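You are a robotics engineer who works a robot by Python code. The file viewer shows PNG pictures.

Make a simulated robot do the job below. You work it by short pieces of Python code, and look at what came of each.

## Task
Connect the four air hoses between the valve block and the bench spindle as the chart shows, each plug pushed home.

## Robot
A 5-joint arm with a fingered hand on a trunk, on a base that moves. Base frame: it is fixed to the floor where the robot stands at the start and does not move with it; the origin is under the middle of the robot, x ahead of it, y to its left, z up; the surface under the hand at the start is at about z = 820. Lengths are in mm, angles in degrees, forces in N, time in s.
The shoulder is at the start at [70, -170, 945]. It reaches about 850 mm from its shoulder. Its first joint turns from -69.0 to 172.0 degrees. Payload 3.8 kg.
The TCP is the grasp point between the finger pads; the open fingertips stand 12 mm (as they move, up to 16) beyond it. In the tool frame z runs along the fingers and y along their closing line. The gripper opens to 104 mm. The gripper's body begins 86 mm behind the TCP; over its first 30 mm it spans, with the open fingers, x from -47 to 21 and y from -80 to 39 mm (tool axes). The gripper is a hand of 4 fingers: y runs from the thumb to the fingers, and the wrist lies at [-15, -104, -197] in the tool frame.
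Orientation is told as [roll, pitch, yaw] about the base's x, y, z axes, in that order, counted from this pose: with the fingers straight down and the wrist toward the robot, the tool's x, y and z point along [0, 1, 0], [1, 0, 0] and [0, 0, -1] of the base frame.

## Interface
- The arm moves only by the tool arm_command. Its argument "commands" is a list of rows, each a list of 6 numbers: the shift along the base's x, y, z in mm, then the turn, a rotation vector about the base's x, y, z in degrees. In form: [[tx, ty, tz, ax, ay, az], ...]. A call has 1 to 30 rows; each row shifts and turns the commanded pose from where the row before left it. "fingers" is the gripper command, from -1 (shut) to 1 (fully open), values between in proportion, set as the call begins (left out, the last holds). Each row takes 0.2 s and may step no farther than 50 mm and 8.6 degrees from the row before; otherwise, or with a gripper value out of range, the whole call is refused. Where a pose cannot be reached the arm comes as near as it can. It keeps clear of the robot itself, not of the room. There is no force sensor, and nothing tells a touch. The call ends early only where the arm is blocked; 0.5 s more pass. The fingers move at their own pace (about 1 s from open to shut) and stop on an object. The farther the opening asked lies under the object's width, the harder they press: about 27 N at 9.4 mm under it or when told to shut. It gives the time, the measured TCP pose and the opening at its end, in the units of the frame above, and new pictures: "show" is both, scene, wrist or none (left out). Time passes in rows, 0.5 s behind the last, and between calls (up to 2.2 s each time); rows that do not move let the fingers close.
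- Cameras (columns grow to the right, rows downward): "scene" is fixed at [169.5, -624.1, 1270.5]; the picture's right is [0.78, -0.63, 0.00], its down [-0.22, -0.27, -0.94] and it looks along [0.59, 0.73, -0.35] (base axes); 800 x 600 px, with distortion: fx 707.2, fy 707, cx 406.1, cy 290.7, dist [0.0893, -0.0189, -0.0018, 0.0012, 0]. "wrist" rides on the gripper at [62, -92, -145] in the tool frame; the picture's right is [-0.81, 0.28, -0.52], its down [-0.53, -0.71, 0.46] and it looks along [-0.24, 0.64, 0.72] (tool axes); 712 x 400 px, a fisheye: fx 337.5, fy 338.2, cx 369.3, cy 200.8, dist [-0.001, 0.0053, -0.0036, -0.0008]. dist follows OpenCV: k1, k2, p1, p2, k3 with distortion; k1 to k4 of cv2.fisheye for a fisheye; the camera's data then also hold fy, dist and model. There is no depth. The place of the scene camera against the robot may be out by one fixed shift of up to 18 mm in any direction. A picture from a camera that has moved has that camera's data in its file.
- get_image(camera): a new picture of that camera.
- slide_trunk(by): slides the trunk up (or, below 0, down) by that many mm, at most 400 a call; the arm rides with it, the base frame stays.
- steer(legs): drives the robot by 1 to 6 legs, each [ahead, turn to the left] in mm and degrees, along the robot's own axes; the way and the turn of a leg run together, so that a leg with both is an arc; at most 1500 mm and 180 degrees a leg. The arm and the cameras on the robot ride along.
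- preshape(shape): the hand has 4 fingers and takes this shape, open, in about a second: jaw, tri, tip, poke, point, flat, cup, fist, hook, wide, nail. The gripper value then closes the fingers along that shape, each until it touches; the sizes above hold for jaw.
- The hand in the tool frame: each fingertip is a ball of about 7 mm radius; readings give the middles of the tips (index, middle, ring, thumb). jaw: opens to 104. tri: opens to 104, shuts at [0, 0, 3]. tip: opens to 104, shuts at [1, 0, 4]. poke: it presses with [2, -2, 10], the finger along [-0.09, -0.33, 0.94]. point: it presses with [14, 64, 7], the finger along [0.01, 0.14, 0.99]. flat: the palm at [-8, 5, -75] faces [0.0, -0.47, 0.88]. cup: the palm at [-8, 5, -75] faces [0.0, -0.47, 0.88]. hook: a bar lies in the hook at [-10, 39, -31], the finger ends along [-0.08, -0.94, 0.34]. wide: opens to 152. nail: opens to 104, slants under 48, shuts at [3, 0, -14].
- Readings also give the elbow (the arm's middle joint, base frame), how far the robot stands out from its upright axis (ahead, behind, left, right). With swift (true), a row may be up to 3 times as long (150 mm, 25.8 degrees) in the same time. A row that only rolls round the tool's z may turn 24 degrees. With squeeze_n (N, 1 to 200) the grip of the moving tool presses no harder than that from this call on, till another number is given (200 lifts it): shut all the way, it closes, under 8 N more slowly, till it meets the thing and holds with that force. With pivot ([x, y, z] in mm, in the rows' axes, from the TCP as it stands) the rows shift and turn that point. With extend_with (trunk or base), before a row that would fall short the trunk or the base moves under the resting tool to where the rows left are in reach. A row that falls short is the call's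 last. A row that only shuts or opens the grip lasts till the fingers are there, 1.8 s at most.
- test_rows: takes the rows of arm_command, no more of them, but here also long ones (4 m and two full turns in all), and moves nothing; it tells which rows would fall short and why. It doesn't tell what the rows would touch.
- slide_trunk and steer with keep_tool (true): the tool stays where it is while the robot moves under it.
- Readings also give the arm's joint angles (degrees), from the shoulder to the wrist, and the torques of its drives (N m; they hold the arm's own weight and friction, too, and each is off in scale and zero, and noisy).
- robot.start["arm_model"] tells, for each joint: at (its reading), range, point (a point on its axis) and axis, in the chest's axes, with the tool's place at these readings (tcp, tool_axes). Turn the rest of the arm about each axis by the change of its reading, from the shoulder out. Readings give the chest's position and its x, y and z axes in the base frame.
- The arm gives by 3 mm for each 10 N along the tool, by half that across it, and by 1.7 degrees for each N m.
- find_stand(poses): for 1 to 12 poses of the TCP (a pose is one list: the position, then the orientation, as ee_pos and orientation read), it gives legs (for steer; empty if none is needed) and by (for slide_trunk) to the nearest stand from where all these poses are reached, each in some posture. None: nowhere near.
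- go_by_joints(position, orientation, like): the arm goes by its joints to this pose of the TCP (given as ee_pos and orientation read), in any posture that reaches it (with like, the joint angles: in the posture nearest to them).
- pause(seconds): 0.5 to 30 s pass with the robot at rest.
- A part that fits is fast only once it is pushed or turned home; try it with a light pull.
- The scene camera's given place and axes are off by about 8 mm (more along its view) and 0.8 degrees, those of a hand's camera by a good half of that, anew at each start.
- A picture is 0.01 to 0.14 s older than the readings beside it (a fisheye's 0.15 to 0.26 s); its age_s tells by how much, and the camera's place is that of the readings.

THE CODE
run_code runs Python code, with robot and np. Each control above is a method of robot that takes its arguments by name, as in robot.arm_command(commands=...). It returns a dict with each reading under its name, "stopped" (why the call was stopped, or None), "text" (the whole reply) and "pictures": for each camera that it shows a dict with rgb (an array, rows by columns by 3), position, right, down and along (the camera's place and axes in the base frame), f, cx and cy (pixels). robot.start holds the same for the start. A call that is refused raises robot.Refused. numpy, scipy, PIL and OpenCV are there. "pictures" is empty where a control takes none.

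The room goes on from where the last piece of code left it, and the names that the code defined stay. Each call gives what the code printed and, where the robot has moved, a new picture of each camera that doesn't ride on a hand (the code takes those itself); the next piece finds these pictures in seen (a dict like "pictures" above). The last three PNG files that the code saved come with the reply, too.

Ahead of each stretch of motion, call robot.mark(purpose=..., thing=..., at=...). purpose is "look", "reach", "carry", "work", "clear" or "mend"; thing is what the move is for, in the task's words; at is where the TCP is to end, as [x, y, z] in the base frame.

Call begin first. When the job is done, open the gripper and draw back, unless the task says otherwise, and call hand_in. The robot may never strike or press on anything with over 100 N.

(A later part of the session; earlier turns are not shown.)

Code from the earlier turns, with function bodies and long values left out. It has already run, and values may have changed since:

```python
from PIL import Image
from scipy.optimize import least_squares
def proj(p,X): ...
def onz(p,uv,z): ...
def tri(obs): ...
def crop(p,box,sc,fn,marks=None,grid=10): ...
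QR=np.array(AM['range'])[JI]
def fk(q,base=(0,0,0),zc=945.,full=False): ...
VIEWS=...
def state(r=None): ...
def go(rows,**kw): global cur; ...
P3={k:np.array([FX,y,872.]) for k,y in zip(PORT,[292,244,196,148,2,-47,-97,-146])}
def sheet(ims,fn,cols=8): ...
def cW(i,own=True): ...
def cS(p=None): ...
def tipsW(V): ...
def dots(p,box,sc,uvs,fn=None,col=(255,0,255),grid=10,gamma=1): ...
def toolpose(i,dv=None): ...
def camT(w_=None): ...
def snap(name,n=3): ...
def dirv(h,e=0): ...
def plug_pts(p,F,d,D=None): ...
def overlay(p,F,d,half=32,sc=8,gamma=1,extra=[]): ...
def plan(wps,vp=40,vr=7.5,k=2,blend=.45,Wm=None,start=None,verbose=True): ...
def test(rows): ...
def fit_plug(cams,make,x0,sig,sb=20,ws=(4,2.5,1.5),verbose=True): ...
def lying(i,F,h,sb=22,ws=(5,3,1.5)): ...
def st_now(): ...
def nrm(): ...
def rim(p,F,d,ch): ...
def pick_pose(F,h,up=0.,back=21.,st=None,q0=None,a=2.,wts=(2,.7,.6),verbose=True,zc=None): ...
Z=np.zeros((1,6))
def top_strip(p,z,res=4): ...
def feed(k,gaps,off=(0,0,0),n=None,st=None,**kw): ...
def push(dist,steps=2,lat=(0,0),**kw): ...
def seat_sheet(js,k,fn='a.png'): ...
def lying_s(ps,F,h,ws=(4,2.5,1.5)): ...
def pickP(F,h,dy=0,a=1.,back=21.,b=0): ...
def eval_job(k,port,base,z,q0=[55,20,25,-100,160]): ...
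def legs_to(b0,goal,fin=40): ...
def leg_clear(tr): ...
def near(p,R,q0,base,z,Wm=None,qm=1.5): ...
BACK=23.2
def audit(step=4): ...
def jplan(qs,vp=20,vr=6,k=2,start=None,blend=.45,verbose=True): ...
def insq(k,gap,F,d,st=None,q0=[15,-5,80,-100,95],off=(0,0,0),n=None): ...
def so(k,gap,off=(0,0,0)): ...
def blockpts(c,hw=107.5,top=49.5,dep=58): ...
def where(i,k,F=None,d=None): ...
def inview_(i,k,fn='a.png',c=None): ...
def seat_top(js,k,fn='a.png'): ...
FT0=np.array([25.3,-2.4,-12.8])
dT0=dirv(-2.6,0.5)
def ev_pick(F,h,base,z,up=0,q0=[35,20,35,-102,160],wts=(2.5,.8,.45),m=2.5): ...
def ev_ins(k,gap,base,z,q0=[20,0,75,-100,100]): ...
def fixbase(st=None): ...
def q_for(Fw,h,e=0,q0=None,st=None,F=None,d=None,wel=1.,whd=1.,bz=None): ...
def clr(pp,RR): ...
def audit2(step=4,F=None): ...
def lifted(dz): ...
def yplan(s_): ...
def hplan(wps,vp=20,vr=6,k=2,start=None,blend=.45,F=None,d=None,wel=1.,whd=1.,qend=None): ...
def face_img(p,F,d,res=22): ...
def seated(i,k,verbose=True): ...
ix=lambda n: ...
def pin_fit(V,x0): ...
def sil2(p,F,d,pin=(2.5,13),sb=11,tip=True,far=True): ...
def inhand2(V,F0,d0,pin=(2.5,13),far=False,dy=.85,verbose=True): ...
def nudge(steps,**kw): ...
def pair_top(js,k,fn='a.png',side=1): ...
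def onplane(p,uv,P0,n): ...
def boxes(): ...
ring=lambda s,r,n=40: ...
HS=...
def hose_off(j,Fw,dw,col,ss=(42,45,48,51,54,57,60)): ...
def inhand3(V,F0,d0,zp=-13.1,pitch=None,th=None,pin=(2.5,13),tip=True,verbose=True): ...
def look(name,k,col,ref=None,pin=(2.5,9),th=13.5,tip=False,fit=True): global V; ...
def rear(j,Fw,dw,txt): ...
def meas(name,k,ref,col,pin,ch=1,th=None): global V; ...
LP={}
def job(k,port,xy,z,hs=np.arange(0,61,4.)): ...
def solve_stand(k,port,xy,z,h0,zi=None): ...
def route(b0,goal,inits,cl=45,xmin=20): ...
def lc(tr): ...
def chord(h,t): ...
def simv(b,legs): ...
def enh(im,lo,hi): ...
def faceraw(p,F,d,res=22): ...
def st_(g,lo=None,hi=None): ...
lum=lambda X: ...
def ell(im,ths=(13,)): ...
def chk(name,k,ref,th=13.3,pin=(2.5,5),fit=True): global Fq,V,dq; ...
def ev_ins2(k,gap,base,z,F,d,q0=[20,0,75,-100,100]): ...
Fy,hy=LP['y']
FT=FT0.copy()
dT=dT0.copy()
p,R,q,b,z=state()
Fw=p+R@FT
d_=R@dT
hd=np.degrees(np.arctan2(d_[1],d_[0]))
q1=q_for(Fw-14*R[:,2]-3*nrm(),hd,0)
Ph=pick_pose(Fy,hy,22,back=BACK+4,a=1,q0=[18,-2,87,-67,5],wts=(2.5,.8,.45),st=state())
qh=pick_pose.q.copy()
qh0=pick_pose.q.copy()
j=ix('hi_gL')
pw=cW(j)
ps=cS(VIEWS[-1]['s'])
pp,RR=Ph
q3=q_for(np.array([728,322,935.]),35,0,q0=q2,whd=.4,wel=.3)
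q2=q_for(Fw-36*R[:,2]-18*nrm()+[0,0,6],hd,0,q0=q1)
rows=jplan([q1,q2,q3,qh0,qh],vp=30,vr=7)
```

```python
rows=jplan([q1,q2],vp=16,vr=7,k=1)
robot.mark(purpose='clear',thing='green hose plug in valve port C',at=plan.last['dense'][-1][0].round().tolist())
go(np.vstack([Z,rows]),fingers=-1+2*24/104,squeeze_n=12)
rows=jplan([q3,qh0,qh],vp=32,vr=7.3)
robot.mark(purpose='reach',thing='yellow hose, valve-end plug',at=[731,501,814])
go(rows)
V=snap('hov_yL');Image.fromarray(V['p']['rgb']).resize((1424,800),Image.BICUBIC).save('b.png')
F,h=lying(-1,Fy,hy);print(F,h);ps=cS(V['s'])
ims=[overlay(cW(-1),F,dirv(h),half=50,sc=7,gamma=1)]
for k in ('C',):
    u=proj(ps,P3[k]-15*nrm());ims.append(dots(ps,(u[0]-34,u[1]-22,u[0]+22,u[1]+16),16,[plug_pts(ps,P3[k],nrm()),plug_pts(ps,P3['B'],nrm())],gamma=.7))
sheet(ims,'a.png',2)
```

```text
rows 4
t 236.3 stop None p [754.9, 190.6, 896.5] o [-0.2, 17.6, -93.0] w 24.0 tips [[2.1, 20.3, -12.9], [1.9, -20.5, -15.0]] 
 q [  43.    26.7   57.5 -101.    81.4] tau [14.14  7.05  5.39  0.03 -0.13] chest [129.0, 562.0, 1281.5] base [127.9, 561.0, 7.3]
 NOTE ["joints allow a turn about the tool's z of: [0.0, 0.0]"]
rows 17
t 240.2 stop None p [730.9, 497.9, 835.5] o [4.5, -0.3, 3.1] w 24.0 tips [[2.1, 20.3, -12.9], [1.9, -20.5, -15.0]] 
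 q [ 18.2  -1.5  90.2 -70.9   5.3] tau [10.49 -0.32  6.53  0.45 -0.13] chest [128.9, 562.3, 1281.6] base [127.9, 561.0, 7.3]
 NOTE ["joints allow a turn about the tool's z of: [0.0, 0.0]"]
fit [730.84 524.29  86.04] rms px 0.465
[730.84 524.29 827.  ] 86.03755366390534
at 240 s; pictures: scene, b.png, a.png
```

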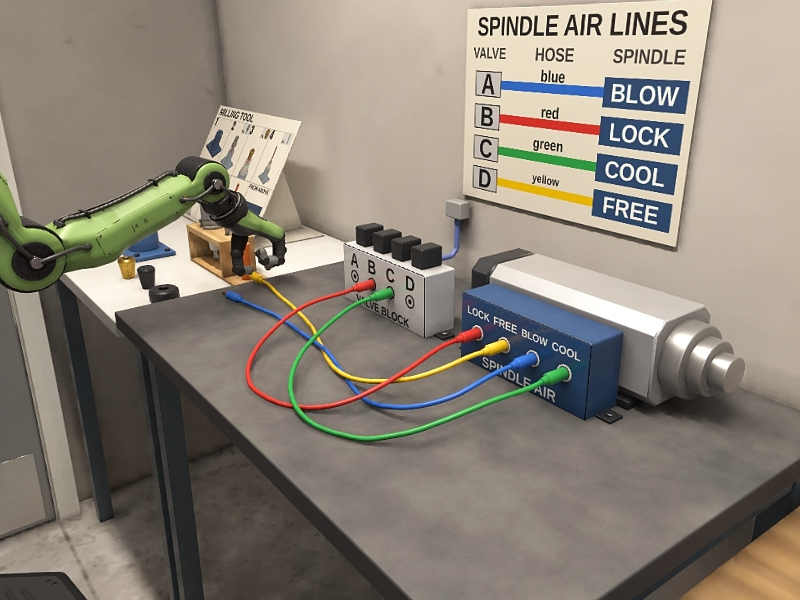

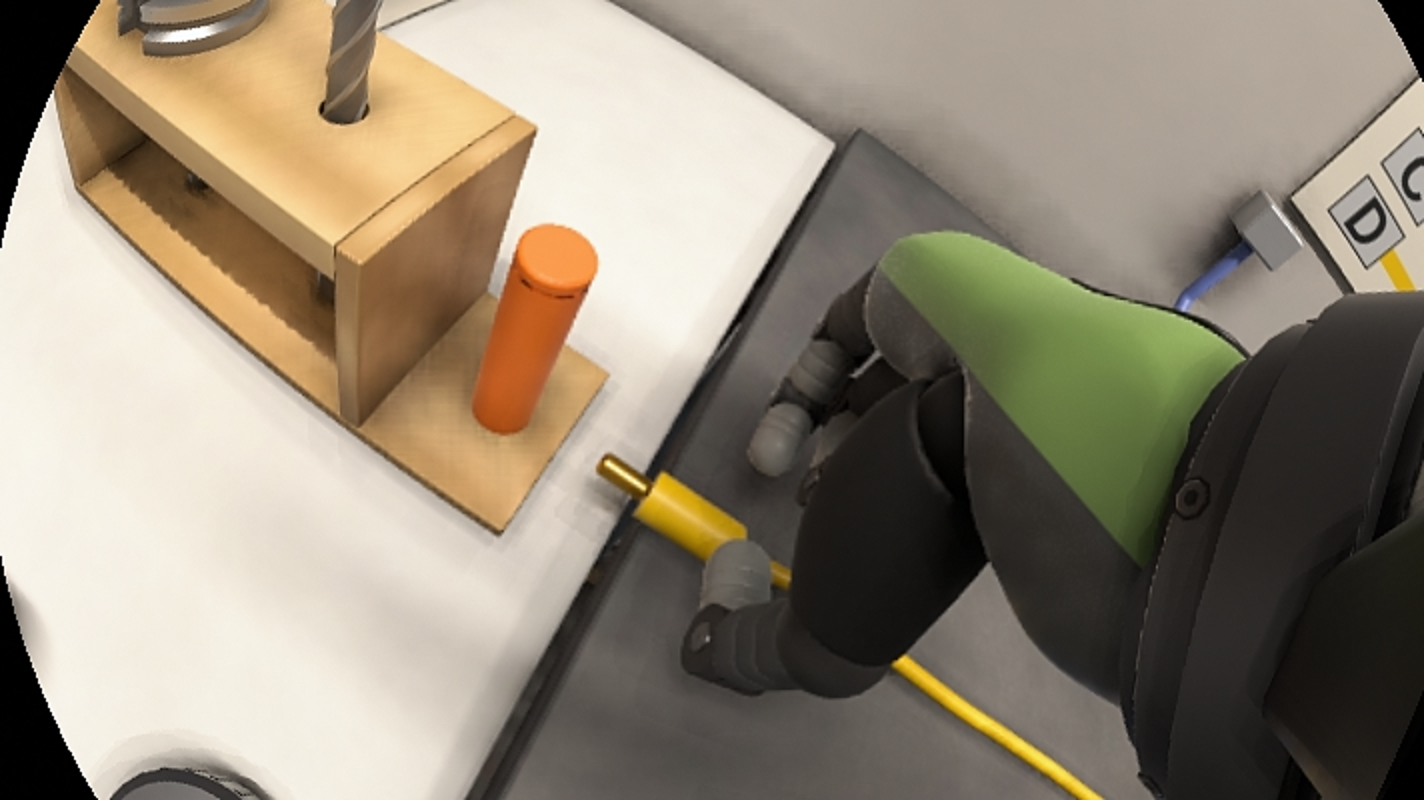

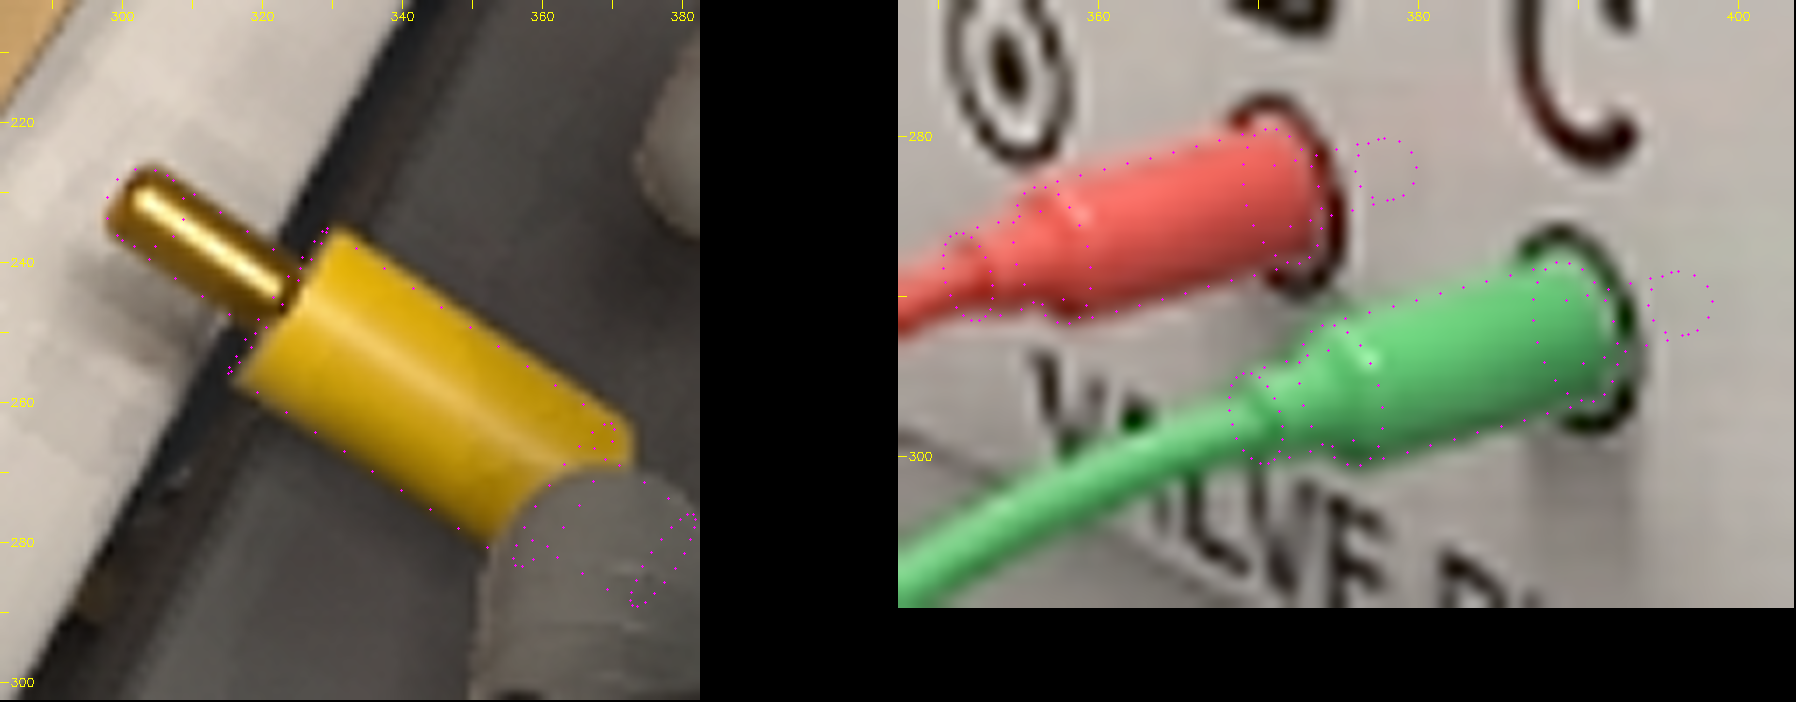

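```python
j=ix('hi_gL');j2=ix('grip_gL')
for cams in ([(cW(-1),1),(cW(j),1)],[(cW(-1),1),(cS(VIEWS[j]['s']),1)],[(cW(-1),1),(cW(j),1),(cS(VIEWS[j]['s']),1)]):
    x=fit_plug(cams,lambda y:(np.array(y[:3]),dirv(y[3],y[4])),[*F,h,-4],np.array([15,15,10,15,10.]),18,(4,2.5,1.5,1.5))
    print('pinch',(x[:3]-23*dirv(x[3],x[4])).round(1))
xy_=x
sheet([overlay(cW(-1),x[:3],dirv(x[3],x[4]),half=50,sc=7),overlay(cW(j),x[:3],dirv(x[3],x[4]),half=26,sc=12),overlay(cS(VIEWS[j]['s']),x[:3],dirv(x[3],x[4]),half=20,sc=14)],'a.png',3) if False else None
sheet([overlay(cW(-1),x[:3],dirv(x[3],x[4]),half=50,sc=6),overlay(cW(j),x[:3],dirv(x[3],x[4]),half=25,sc=12),overlay(cS(VIEWS[j]['s']),x[:3],dirv(x[3],x[4]),half=20,sc=15)],'a.png',3)
print('edge',onz(cW(-1),[(348,205),(310,275)],820))
```

```text
fit [730.37 523.99 827.75  82.49  -5.84] rms px 0.51
pinch [727.4 501.3 830.1]
fit [730.9  523.7  826.9   79.57 -10.75] rms px 0.585
pinch [726.8 501.5 831.2]
fit [730.86 523.73 826.98  80.49  -8.71] rms px 0.61
pinch [727.1 501.3 830.5]
edge [[771.37 520.79 820.  ]
 [714.59 521.94 820.  ]]
at 240 s; pictures: a.png
```

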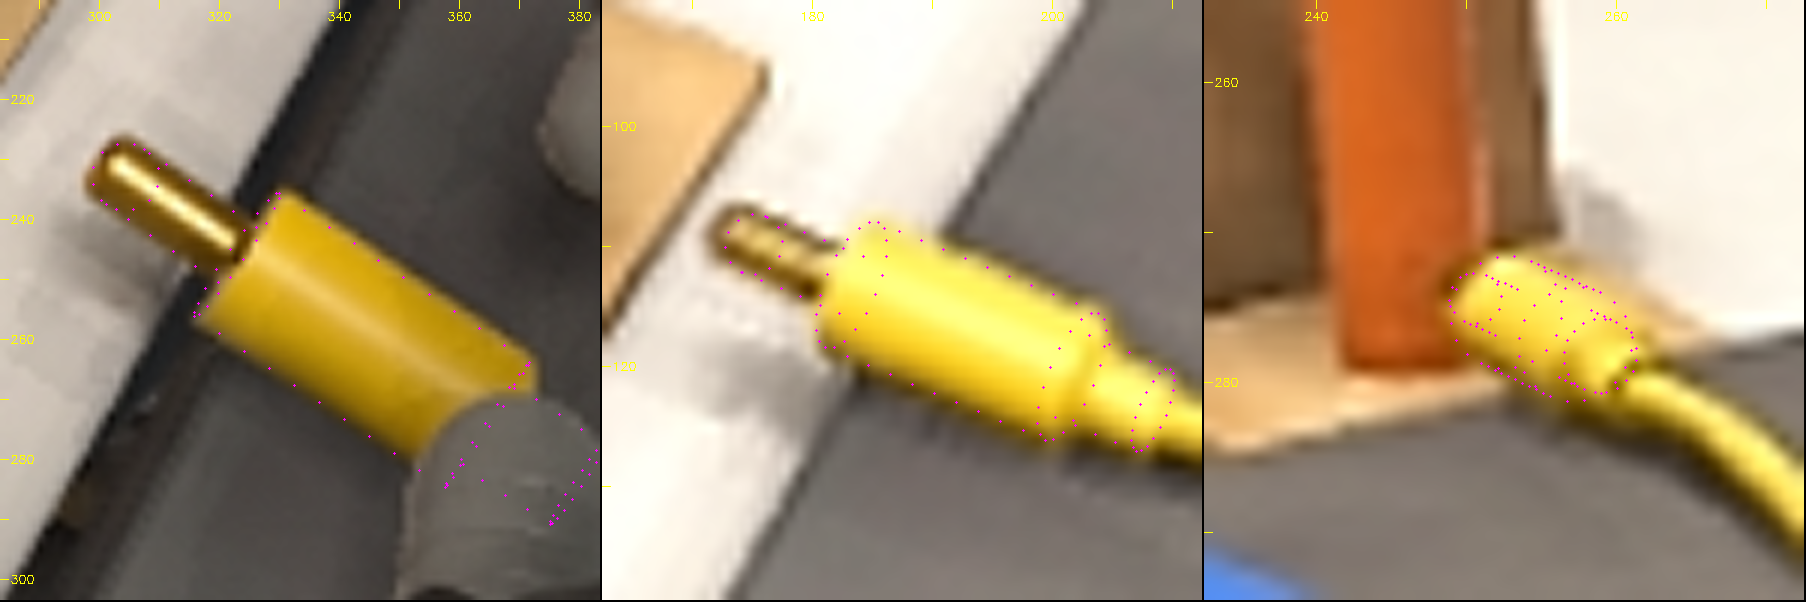

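```python
Fy=np.array([730.7,523.85,827.]);hy=81.7;st=st_now()
P1=pick_pose(Fy,hy,13,back=22.3,a=0,q0=st[2],wts=(2.5,.8,.45),st=st);P2=pick_pose(Fy,hy,3.3,back=22.3,a=0,q0=st[2],wts=(2.5,.8,.45),st=st)
rows=plan([P1,P2],vp=8,k=1,start=st);audit2(8);test(rows)
go(np.vstack([rows,Z]))
V=snap('at_yL');x=fit_plug([(cW(-1),1)],lambda y:(np.array([y[0],y[1],827.2]),dirv(y[2],-7)),[*Fy[:2],hy],np.array([10,10,15.]),18,(4,2.5,1.5))
F2=np.array([x[0],x[1],827.2]);d2=dirv(x[2],-7);tp,tR=toolpose(-1);T=tipsW(V);print('in tool',tR.T@(F2-tp),tR.T@d2,'tips',T[[0,3]],'s of tips',(F2-T[[0,3]])@d2,'plug at pinch',F2-22.3*d2)
sheet([overlay(cW(-1),F2,d2,half=60,sc=7,gamma=1),overlay(cS(V['s']),F2,d2,half=28,sc=15)],'a.png',2)
```

```text
pick pose [729.12 501.04 827.08] pos err 0.02 rot err (roll,tilt,yaw) [  0.1    5.14 -11.21] q [ 17.58  -1.74  89.36 -69.29   5.69]
pick pose [729.12 501.04 817.38] pos err 0.02 rot err (roll,tilt,yaw) [  0.1    5.13 -11.19] q [ 17.29  -1.71  87.81 -67.45   5.69]
rows 4 max err [0.   0.05] end err [0.   0.05] q end [ 17.29  -1.76  87.74 -67.38   5.68] qmin [ 17.29  -1.78  87.74 -70.9    5.3 ] qmax [ 18.2   -1.5   90.2  -67.38   5.68]
[731. 498. 835.] pin [726. 538. 852.] head 96 el 4 roll -0 [ 18.  -2.  90. -71.   5.] low 841 (121, 'valve', 8)
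[730. 499. 831.] pin [725. 539. 848.] head 96 el 4 roll -0 [ 18.  -2.  90. -70.   5.] low 837 (122, 'valve', 8)
[729. 501. 823.] pin [725. 541. 839.] head 96 el 5 roll -0 [ 17.  -2.  89. -68.   6.] low 828 (123, 'valve', 8)
[729. 501. 819.] pin [725. 541. 836.] head 96 el 5 roll -0 [ 17.  -2.  88. -68.   6.] low 825 (123, 'valve', 8)
[729. 501. 817.] pin [725. 541. 834.] head 96 el 5 roll -0 [ 17.  -2.  88. -67.   6.] low 823 (123, 'valve', 8)
every row is in reach
fingertips at the last pose, as now bent (base frame): [[747.0, 502.0, 831.0], [724.0, 487.0, 864.0], [722.0, 470.0, 871.0], [708.0, 500.0, 833.0]]
t 241.3 stop None p [728.7, 501.2, 817.7] o [5.1, -0.4, 3.2] w 24.0 tips [[2.1, 20.3, -12.9], [1.9, -20.5, -15.0]] 
 q [ 17.3  -1.8  88.1 -67.8   5.5] tau [10.2   0.77  6.4   0.59 -0.11] chest [129.1, 562.2, 1281.6] base [127.9, 561.0, 7.3]
 NOTE ["joints allow a turn about the tool's z of: [0.0, 0.0]"]
fit [729.31 524.36  83.33] rms px 0.57
in tool [23.45  1.92 -7.77] [0.96 0.17 0.21] tips [[748.83 503.67 830.55]
 [708.1  501.07 832.36]] s of tips [18.55 26.04] plug at pinch [726.74 502.38 829.92]
at 241 s; pictures: scene, a.png
```

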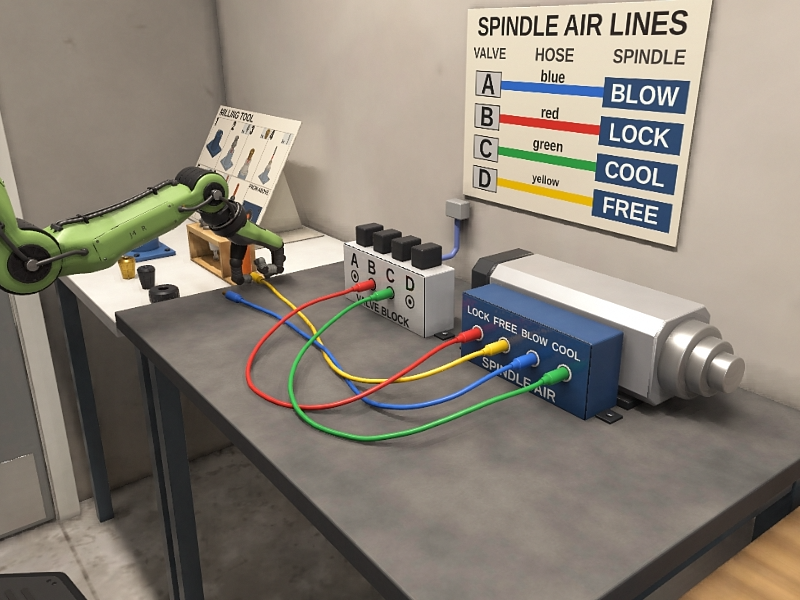

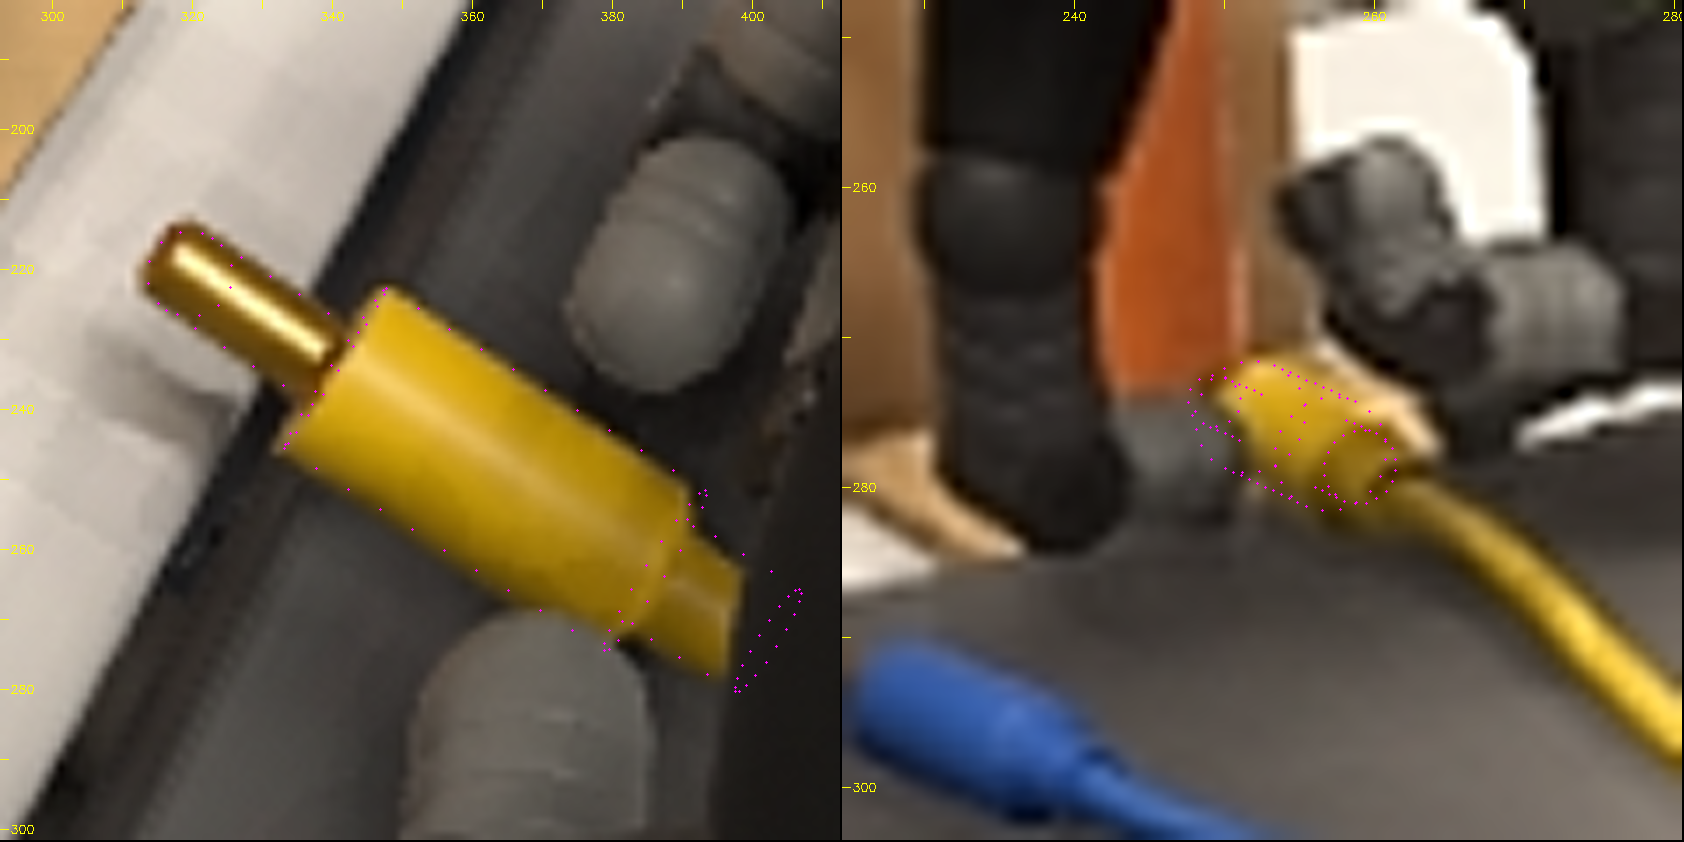

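```python
go([[0,0,-1,0,0,0],[0]*6,[0]*6,[0]*6],fingers=-1,squeeze_n=5)
V=snap('grip_yL');Fa,da=tR.T@(F2-tp),tR.T@d2
F_,d_,p_=inhand2(V,Fa,da,(2.5,13),far=False);print('rim',rim(p_,F_,d_,0))
FT,dT,pq=inhand3(V,F_,d_,th=1.5,pin=(2.5,13));print(FT,dT);tp,tR=toolpose(-1);print('world',tp+tR@FT,tR@dT,tipsW(V)[[0,3]])
sheet([overlay(pq,FT,dT,half=55,sc=8),face_img(pq,FT,dT),overlay(cS(V['s']),tp+tR@FT,tR@dT,half=28,sc=15)],'a.png',2)
```

```text
t 242.6 stop None p [728.4, 501.6, 816.7] o [5.1, -0.4, 3.2] w 10.3 tips [[4.4, 11.5, -13.7], [2.5, -14.7, -14.9]] 
 q [ 17.3  -1.7  88.  -67.6   5.5] tau [10.29  0.17  6.44  0.53 -0.11] chest [129.0, 562.1, 1281.5] base [127.9, 561.0, 7.3]
 NOTE ["joints allow a turn about the tool's z of: [0.0, 0.0]"]
grip_yL [ 26.41  -1.79 -10.55  -2.59  -2.12  -0.35   0.72   0.  ] th 15.5 pinch [-0.    0.85  4.6 ] sd [0.47 0.57 0.84 1.36 1.99] rms 0.44
rim (np.float64(17.343823779262735), np.float64(0.10186771181840683), np.float64(15.492743099828912), np.float64(0.29909475913234124))
grip_yL [24.22 -1.02 -9.42  5.58 10.01 -0.02  0.73] th 1.5 pinch [  3.5   -3.04 -13.1 ]
[24.22 -1.02 -9.42] [0.98 0.1  0.17]
world [726.52 524.3  827.96] [ 0.04  1.   -0.09] [[740.1  504.9  830.57]
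 [714.04 501.47 831.43]]
at 243 s; pictures: scene, a.png
```

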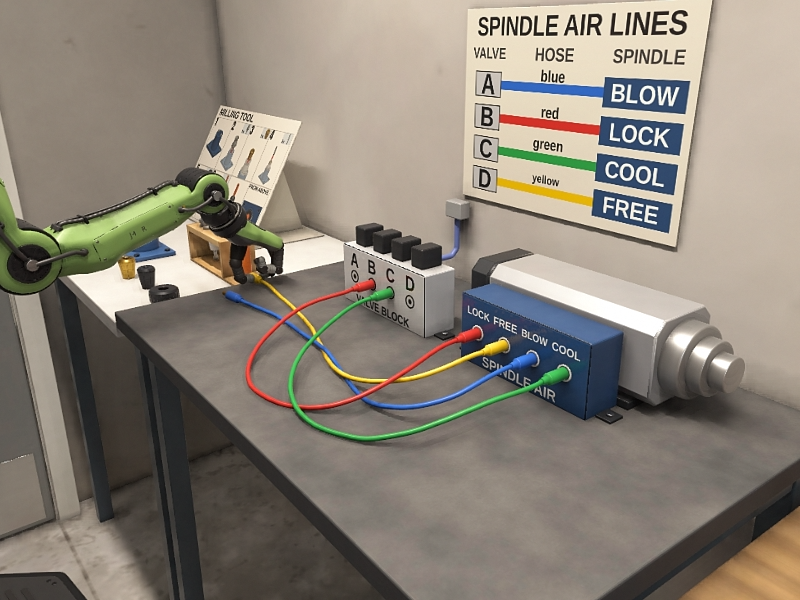

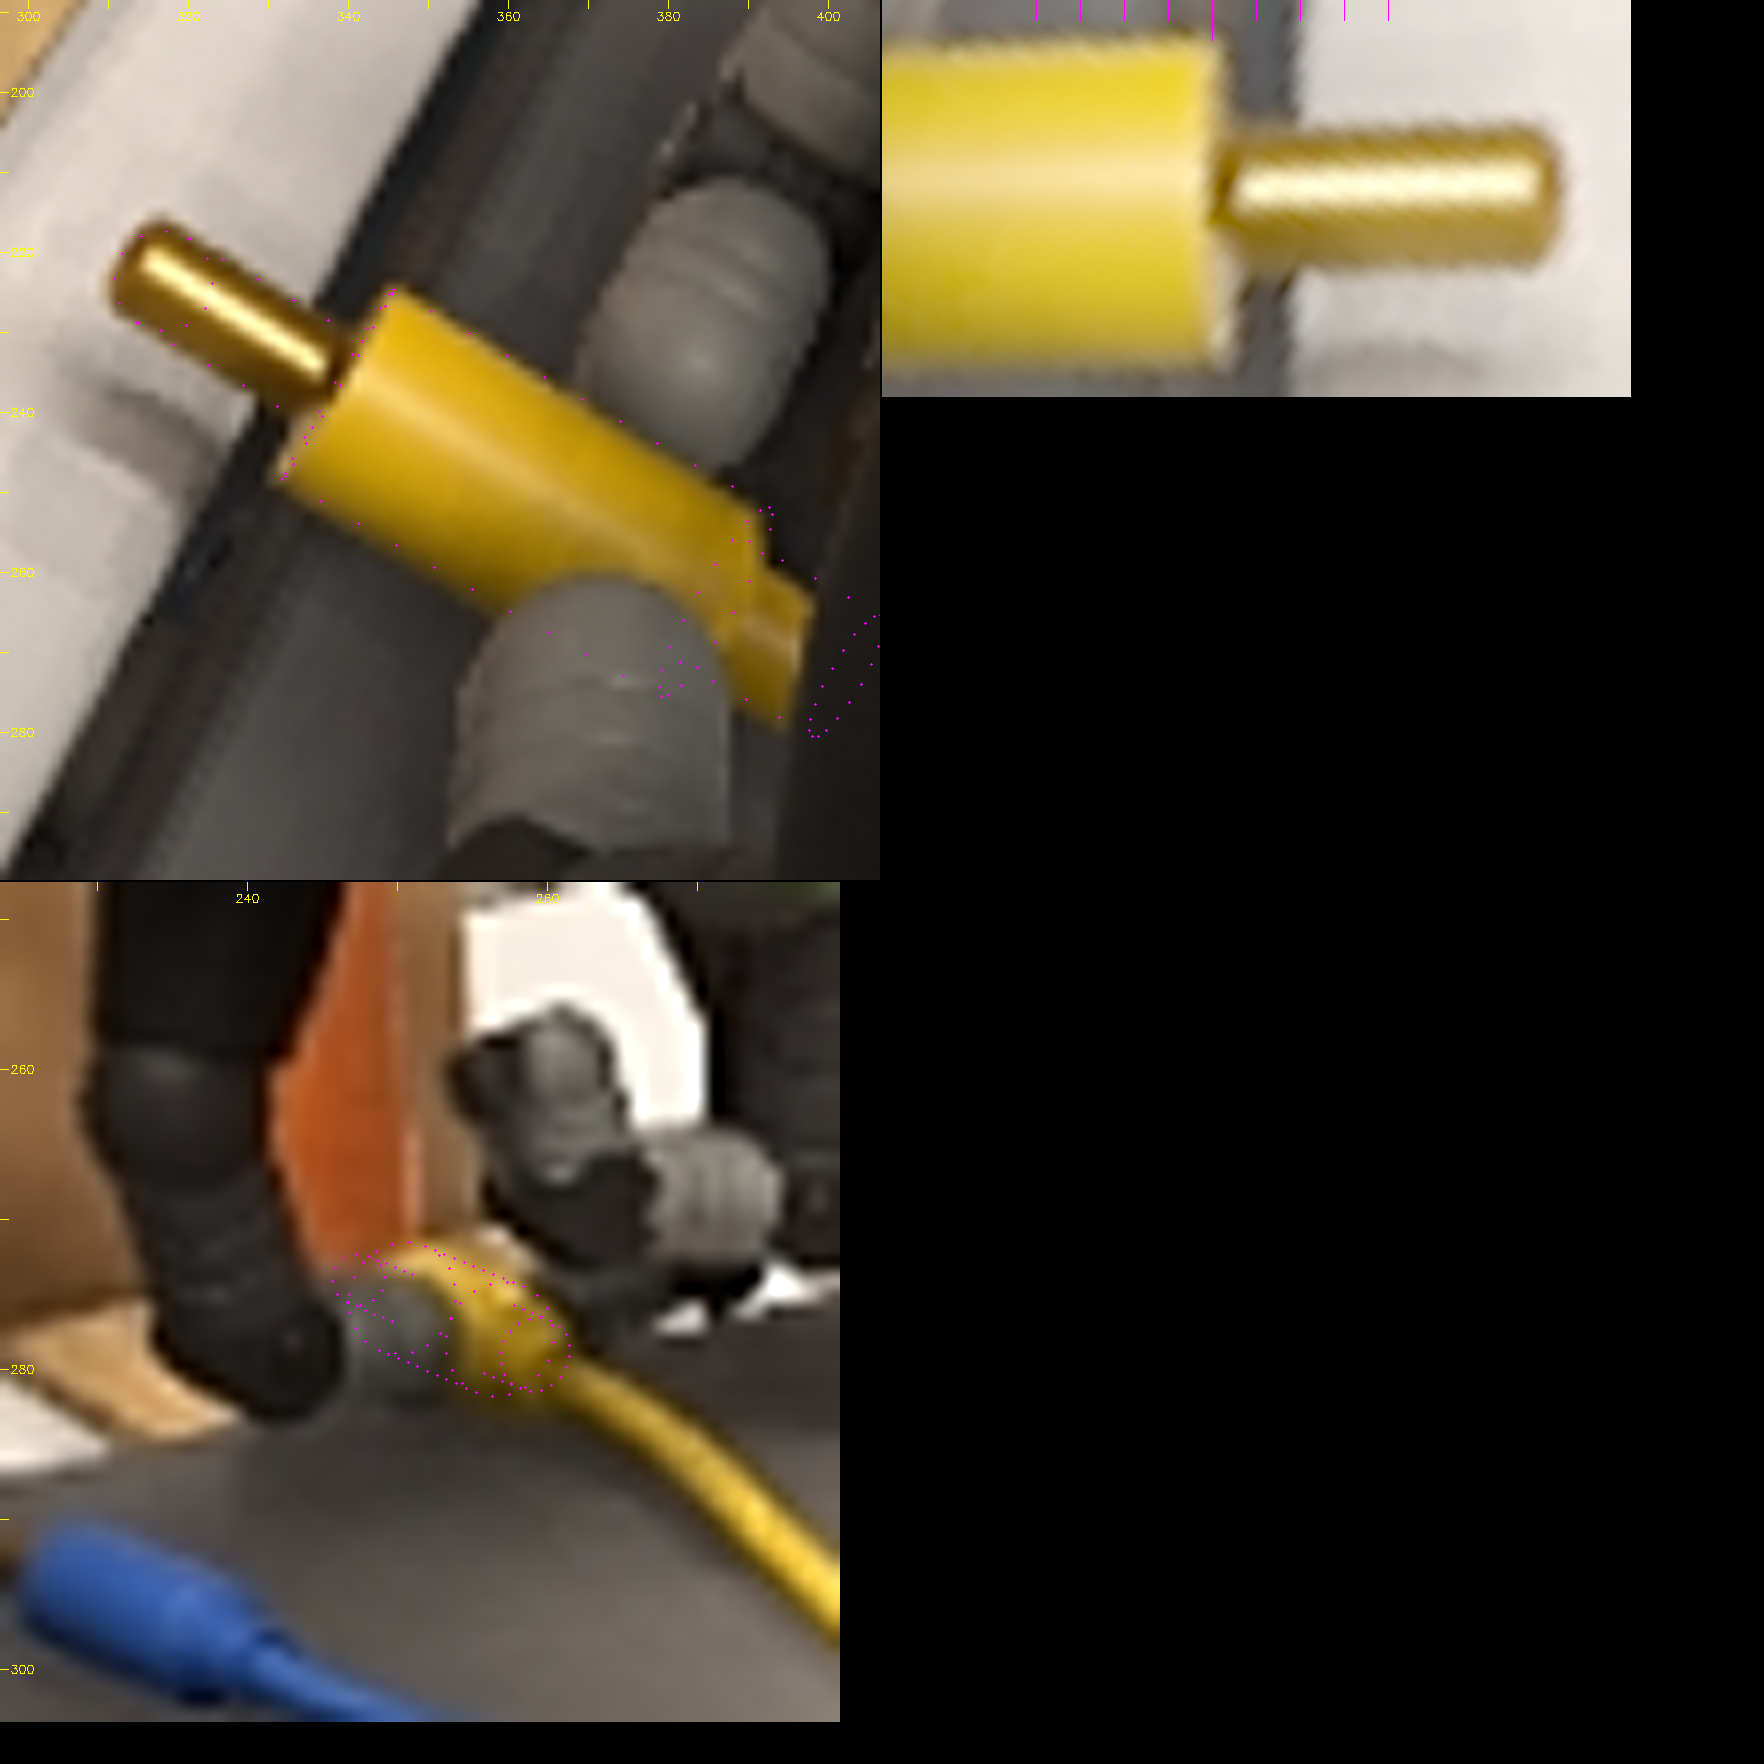

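```python
go([[0,0,-1.5,0,0,0],[0,0,-1.9,0,0,0]],fingers=-1+2*18/104)
go([[0]*6]*2,fingers=-1,squeeze_n=5)
V=snap('grip_yL2')
F_,d_,p_=inhand2(V,FT,dT,(2.5,13),far=False)
for th in (3,6,9): Fq,dq,pq=inhand3(V,FT,dT,th=th,pin=(2.5,13))
FT,dT,pq=inhand3(V,FT,dT,th=6,pin=(2.5,13));tp,tR=toolpose(-1);print('world',tp+tR@FT,tR@dT,tipsW(V)[[0,3]])
sheet([overlay(pq,FT,dT,half=55,sc=8),face_img(pq,FT,dT)],'a.png',2)
```

```text
t 243.5 stop None p [727.3, 500.9, 812.4] o [5.1, -0.4, 3.2] w 17.6 tips [[3.9, 14.7, -14.2], [2.6, -18.3, -15.4]] 
 q [ 17.   -1.8  87.4 -66.8   5.5] tau [ 9.95  0.41  6.09  0.52 -0.12] chest [129.0, 562.2, 1281.5] base [127.9, 561.0, 7.3]
 NOTE ["joints allow a turn about the tool's z of: [0.0, 0.0]"]
t 244.8 stop None p [727.1, 500.6, 812.4] o [5.1, -0.4, 3.2] w 10.7 tips [[3.6, 13.3, -13.4], [2.7, -13.9, -16.3]] 
 q [ 17.   -1.8  87.4 -66.8   5.5] tau [10.37  0.48  6.48  0.54 -0.14] chest [128.9, 562.2, 1281.6] base [127.9, 561.0, 7.3]
 NOTE ["joints allow a turn about the tool's z of: [0.0, 0.0]"]
grip_yL2 [19.7   6.74 -0.43 20.51 21.76 -0.59 -0.94  0.  ] th -15.9 pinch [0.   0.85 7.37] sd [0.55 0.53 0.8  2.2  2.63] rms 0.45
grip_yL2 [ 23.62   1.86 -10.08   5.34   8.5   -0.     0.27] th 3.0 pinch [  3.5   -0.02 -13.1 ]
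grip_yL2 [ 23.65   1.25 -10.96   3.73   6.04  -0.01   0.28] th 6.0 pinch [  3.5   -0.06 -13.1 ]
grip_yL2 [ 23.84   0.65 -11.82   2.     3.61  -0.01   0.26] th 9.0 pinch [  3.5   -0.06 -13.1 ]
grip_yL2 [ 23.65   1.25 -10.96   3.73   6.04  -0.01   0.28] th 6.0 pinch [  3.5   -0.06 -13.1 ]
world [726.61 523.41 825.02] [ 0.01  1.   -0.02] [[739.73 503.91 825.76]
 [712.62 501.28 828.42]]
at 245 s; pictures: scene, a.png
```

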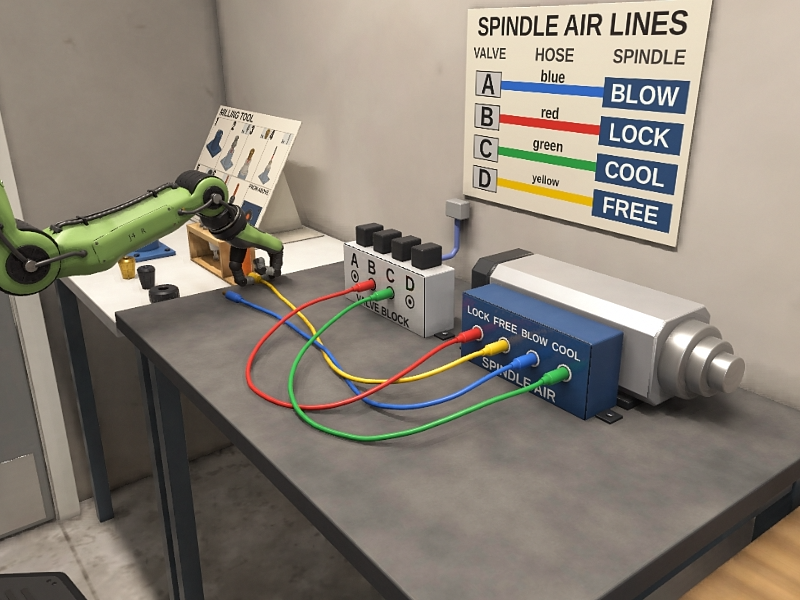

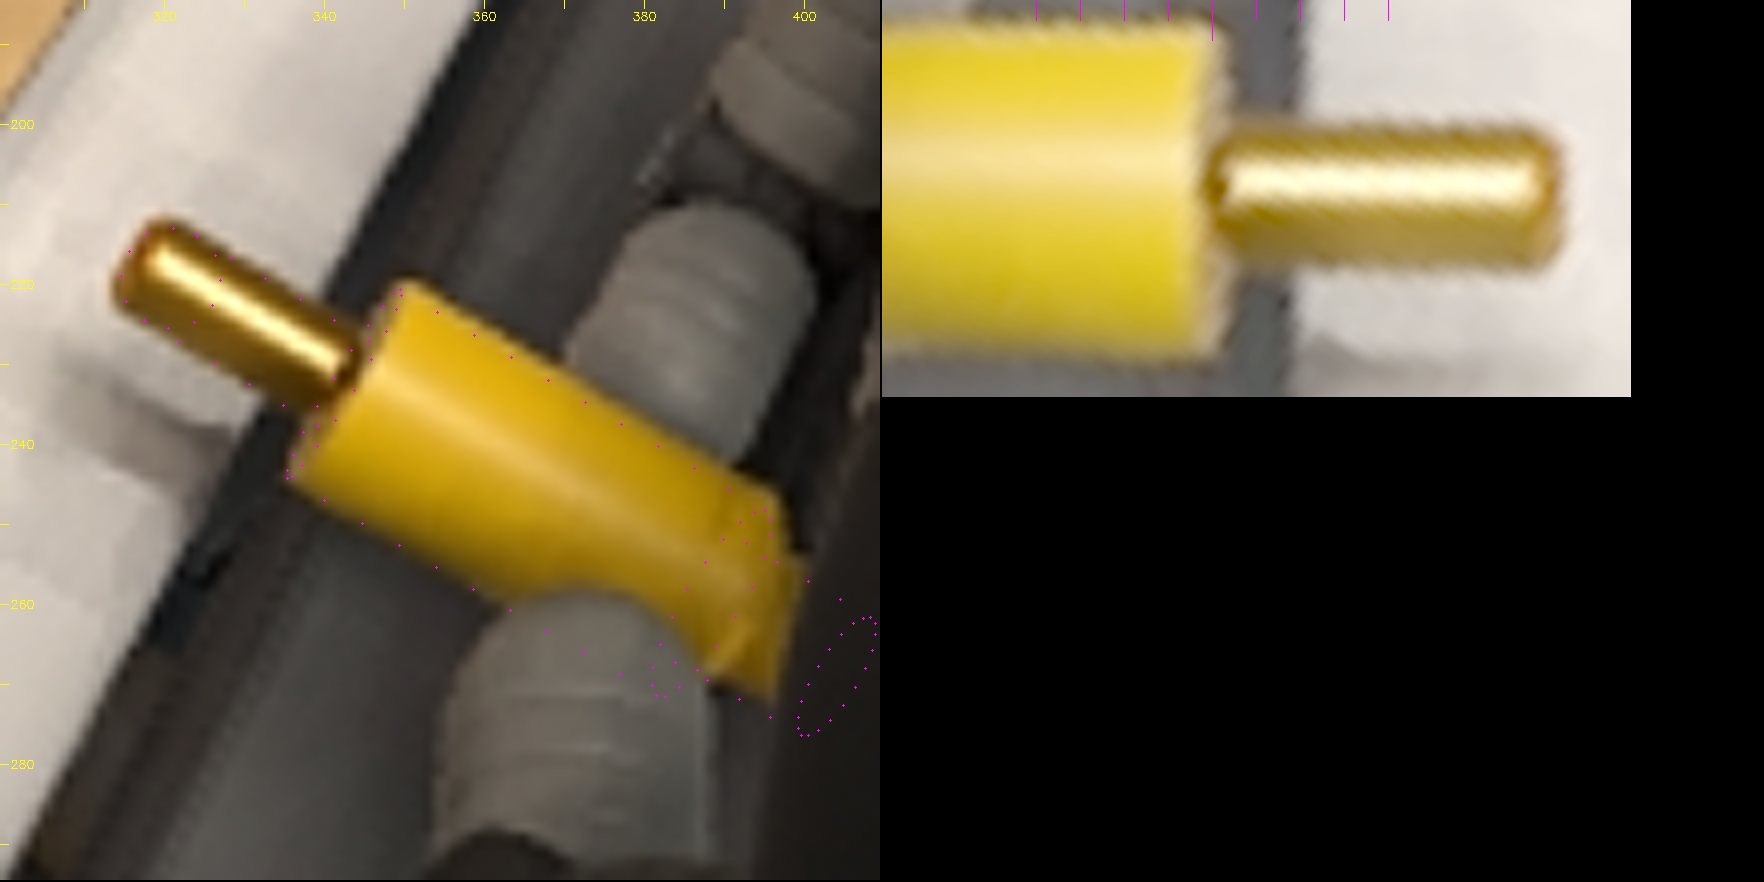

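```python
st=st_now();F0w=st[0]+st[1]@FT
qe=insq('D',26,FT,dT,q0=[32,30,66,-91,82])
W=[(F0w+[-6,-6,45],89,2),(np.array([640,495,900.]),88,8),(np.array([560,430,915.]),76,10),(np.array([570,335,930.]),56,8),(np.array([665,245,935.]),22,4)]
rows=hplan(W,start=st,wel=.3,whd=.4,vp=24);audit2(6);test(rows)
```

```text
insq D 26 [ 31.35  29.65  65.86 -90.24  83.07] err 0.0
rows 25 max err [0.   0.05 0.06] end [0. 0. 0.] jump 5.2
[727. 501. 812.] pin [726. 539. 826.] head 89 el -1 roll -0 [ 17.  -2.  87. -67.   6.] low 818 (124, 'valve', 8)
[727. 499. 828.] pin [723. 537. 843.] head 89 el 0 roll -10 [ 12.  -2.  94. -58.   5.] low 827 (126, 'valve', 8)
[722. 495. 854.] pin [715. 533. 868.] head 89 el 2 roll -25 [  3.  -2. 101. -42.   5.] low 841 (133, 'valve', 8)
[701. 488. 868.] pin [692. 526. 882.] head 89 el 4 roll -37 [ -4.  -1. 105. -27.   6.] low 847 (144, 'valve', 6)
[684. 484. 874.] pin [675. 521. 889.] head 88 el 5 roll -40 [ -8.  -1. 107. -23.   7.] low 851 (152, 'valve', 6)
[613. 449. 890.] pin [609. 486. 909.] head 83 el 9 roll -26 [-16.   6. 126. -46.  20.] low 877 (185, 'valve', 6)
[601. 441. 892.] pin [599. 477. 911.] head 82 el 9 roll -23 [-17.   8. 128. -50.  24.] low 881 (190, 'valve', 4)
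[568. 406. 899.] pin [572. 441. 919.] head 75 el 10 roll -16 [-20.  17. 135. -62.  37.] low 893 (201, 'valve', 4)
[559. 365. 906.] pin [570. 399. 926.] head 66 el 9 roll -11 [-20.  27. 137. -70.  52.] low 903 (202, 'valve', 4)
[559. 358. 907.] pin [571. 392. 927.] head 65 el 9 roll -11 [-20.  28. 137. -71.  54.] low 904 (202, 'valve', 4)
[588. 289. 916.] pin [612. 317. 935.] head 45 el 7 roll -7 [-11.  35. 132. -87.  70.] low 917 (180, 'valve', 2)
[614. 265. 918.] pin [643. 287. 936.] head 34 el 5 roll -4 [ -2.  33. 125. -95.  73.] low 921 (158, 'valve', 2)
[641. 241. 920.] pin [674. 257. 938.] head 24 el 4 roll -0 [   6.   32.  116. -101.   76.] low 925 (137, 'valve', 2)
[645. 237. 920.] pin [679. 252. 938.] head 22 el 4 roll 0 [   7.   32.  115. -102.   76.] low 926 (133, 'valve', 2)
every row is in reach
fingertips at the last pose, as now bent (base frame): [[653.0, 226.0, 936.0], [629.0, 232.0, 974.0], [611.0, 227.0, 978.0], [640.0, 249.0, 938.0]]
at 245 s; pictures: scene
```

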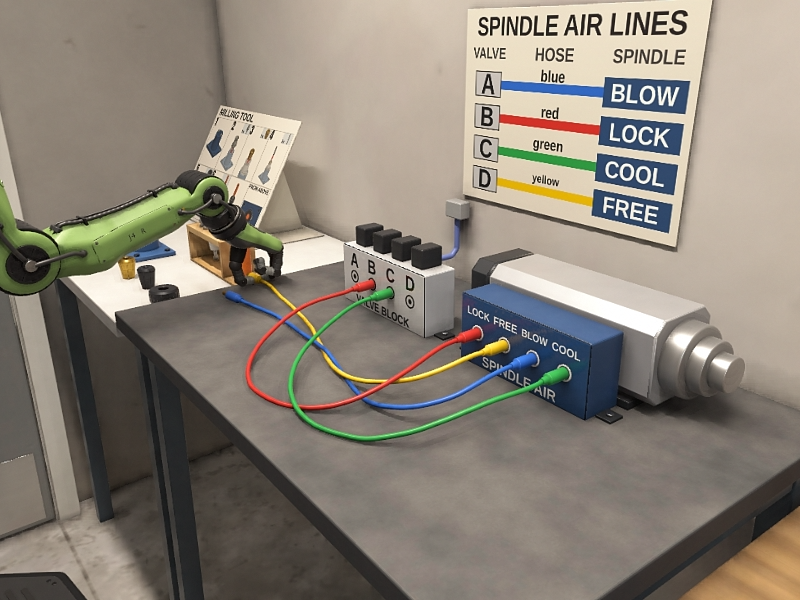

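```python
def q_way(Fw,h,e,ro,q0,st=None,w=(.3,.4,.5),bz=None):
    st=st or state();base,z=bz or fixbase(st)
    def res(y):
        pp,RR=fk(y,base,z);d_=RR@dT;hh=np.degrees(np.arctan2(d_[1],d_[0]));r_=np.degrees(np.arctan2(-RR[2,1],-RR[2,2]))
        return np.r_[(pp+RR@FT-Fw)*2,np.array([(hh-h+180)%360-180,np.degrees(np.arcsin(d_[2]))-e,r_-ro])*w]
    lo,hi=QR[:,0]+3,QR[:,1]-3;lo[2]=20
    o=least_squares(res,np.clip(q0,lo+1e-3,hi-1e-3),bounds=(lo,hi));print('q_way',o.x.round(1),'err',o.fun[:3].round(1),(o.fun[3:]/w).round(1));return o.x
qs=[];qq=st[2]
for Fw_,h_,e_ in [(F0w+[-6,-6,45],90,0),([640,495,900.],90,8),([565,430,915.],78,10),([575,335,930.],56,8),([665,245,935.],22,4)]:
    qq=q_way(np.array(Fw_),h_,e_,0,qq,st);qs.append(qq)
rows=jplan(qs,vp=24,vr=6,start=st);audit2(6);test(rows)
```

```text
q_way [ 17.7  -1.4  95.8 -76.2   6.1] err [-0.  0.  0.] [-1.3 -1.  -0.1]
q_way [  4.9   0.3 118.7 -84.8  13.7] err [-0.   0.1 -0. ] [-7.7 -5.7 -1.1]
q_way [-10.7  11.9 136.3 -86.   34.2] err [-0.   0.1 -0. ] [-9.1 -5.4 -2.8]
q_way [-12.6  30.6 136.6 -90.6  64. ] err [-0.   0.1 -0. ] [-7.2 -2.9 -4.1]
q_way [   7.4   32.4  114.8 -101.8   76.1] err [-0. -0.  0.] [0.1 0.1 0.1]
rows 20
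[727. 501. 812.] pin [726. 539. 826.] head 89 el -1 roll -0 [ 17.  -2.  87. -67.   6.] low 818 (124, 'valve', 8)
[725. 499. 829.] pin [724. 537. 843.] head 89 el -1 roll -0 [ 17.  -2.  90. -70.   6.] low 834 (122, 'valve', 8)
[718. 494. 853.] pin [717. 533. 868.] head 88 el -1 roll -0 [ 17.  -1.  96. -76.   6.] low 859 (121, 'valve', 8)
[696. 487. 865.] pin [697. 526. 880.] head 87 el -0 roll -0 [ 14.  -1. 103. -79.   9.] low 870 (126, 'valve', 8)
[676. 482. 871.] pin [678. 520. 887.] head 85 el 1 roll -1 [ 11.  -0. 108. -81.  10.] low 876 (134, 'valve', 8)
[607. 444. 887.] pin [615. 480. 904.] head 76 el 3 roll -2 [ -1.   5. 126. -85.  22.] low 892 (170, 'valve', 4)
[599. 436. 888.] pin [607. 473. 906.] head 75 el 3 roll -2 [ -3.   6. 127. -85.  24.] low 893 (173, 'valve', 4)
[567. 405. 897.] pin [579. 440. 914.] head 68 el 4 roll -2 [ -9.  13. 134. -86.  35.] low 901 (191, 'valve', 4)
[559. 367. 903.] pin [576. 399. 921.] head 59 el 4 roll -3 [-12.  21. 136. -88.  48.] low 907 (197, 'valve', 4)
[559. 358. 904.] pin [577. 390. 922.] head 57 el 5 roll -3 [-12.  23. 136. -89.  51.] low 908 (198, 'valve', 4)
[603. 281. 911.] pin [631. 305. 929.] head 37 el 4 roll -2 [ -4.  31. 127. -96.  69.] low 915 (166, 'valve', 4)
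[623. 260. 914.] pin [655. 280. 932.] head 30 el 4 roll -1 [  1.  32. 121. -99.  72.] low 919 (150, 'valve', 4)
[642. 240. 919.] pin [676. 256. 937.] head 23 el 4 roll -0 [   7.   32.  116. -101.   76.] low 924 (135, 'valve', 2)
[645. 237. 920.] pin [679. 252. 938.] head 22 el 4 roll 0 [   7.   32.  115. -102.   76.] low 926 (133, 'valve', 2)
every row is in reach
fingertips at the last pose, as now bent (base frame): [[653.0, 226.0, 936.0], [629.0, 232.0, 973.0], [611.0, 227.0, 978.0], [640.0, 249.0, 938.0]]
at 245 s; pictures: scene
```

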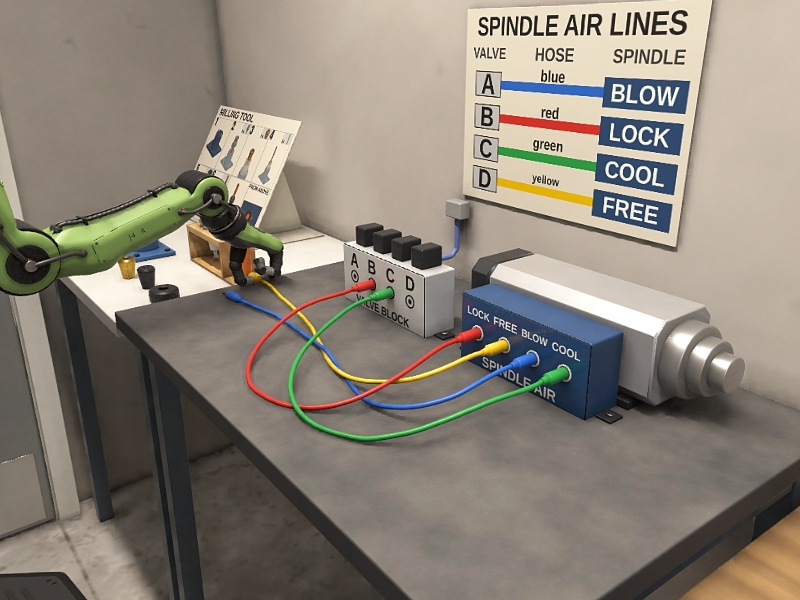

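```python
robot.mark(purpose='carry',thing='yellow hose plug to valve port D',at=[735,155,857])
go(rows,fingers=-1,squeeze_n=21)
V=snap('mid_yL');pq=dict(camT(),rgb=V['p']['rgb'])
Image.fromarray(V['p']['rgb']).resize((1424,800),Image.BICUBIC).save('b.png')
sheet([overlay(pq,FT,dT,half=55,sc=7),crop(V['s']['rgb'] if isinstance(V['s'],dict) else V['s'],(170,220,490,470),3,None,None,50)],'a.png',2)
```

```text
t 249.3 stop None p [646.4, 236.6, 921.2] o [10.3, 0.1, -64.5] w 8.9 tips [[2.8, 10.3, -13.1], [2.8, -13.4, -15.3]] 
 q [   7.5   32.4  114.7 -102.    76.5] tau [ 7.74  7.87  4.73  0.32 -0.2 ] chest [128.8, 562.1, 1281.5] base [127.9, 561.0, 7.3]
 NOTE ["joints allow a turn about the tool's z of: [0.0, 0.0]"]
at 249 s; pictures: scene, b.png, a.png
```

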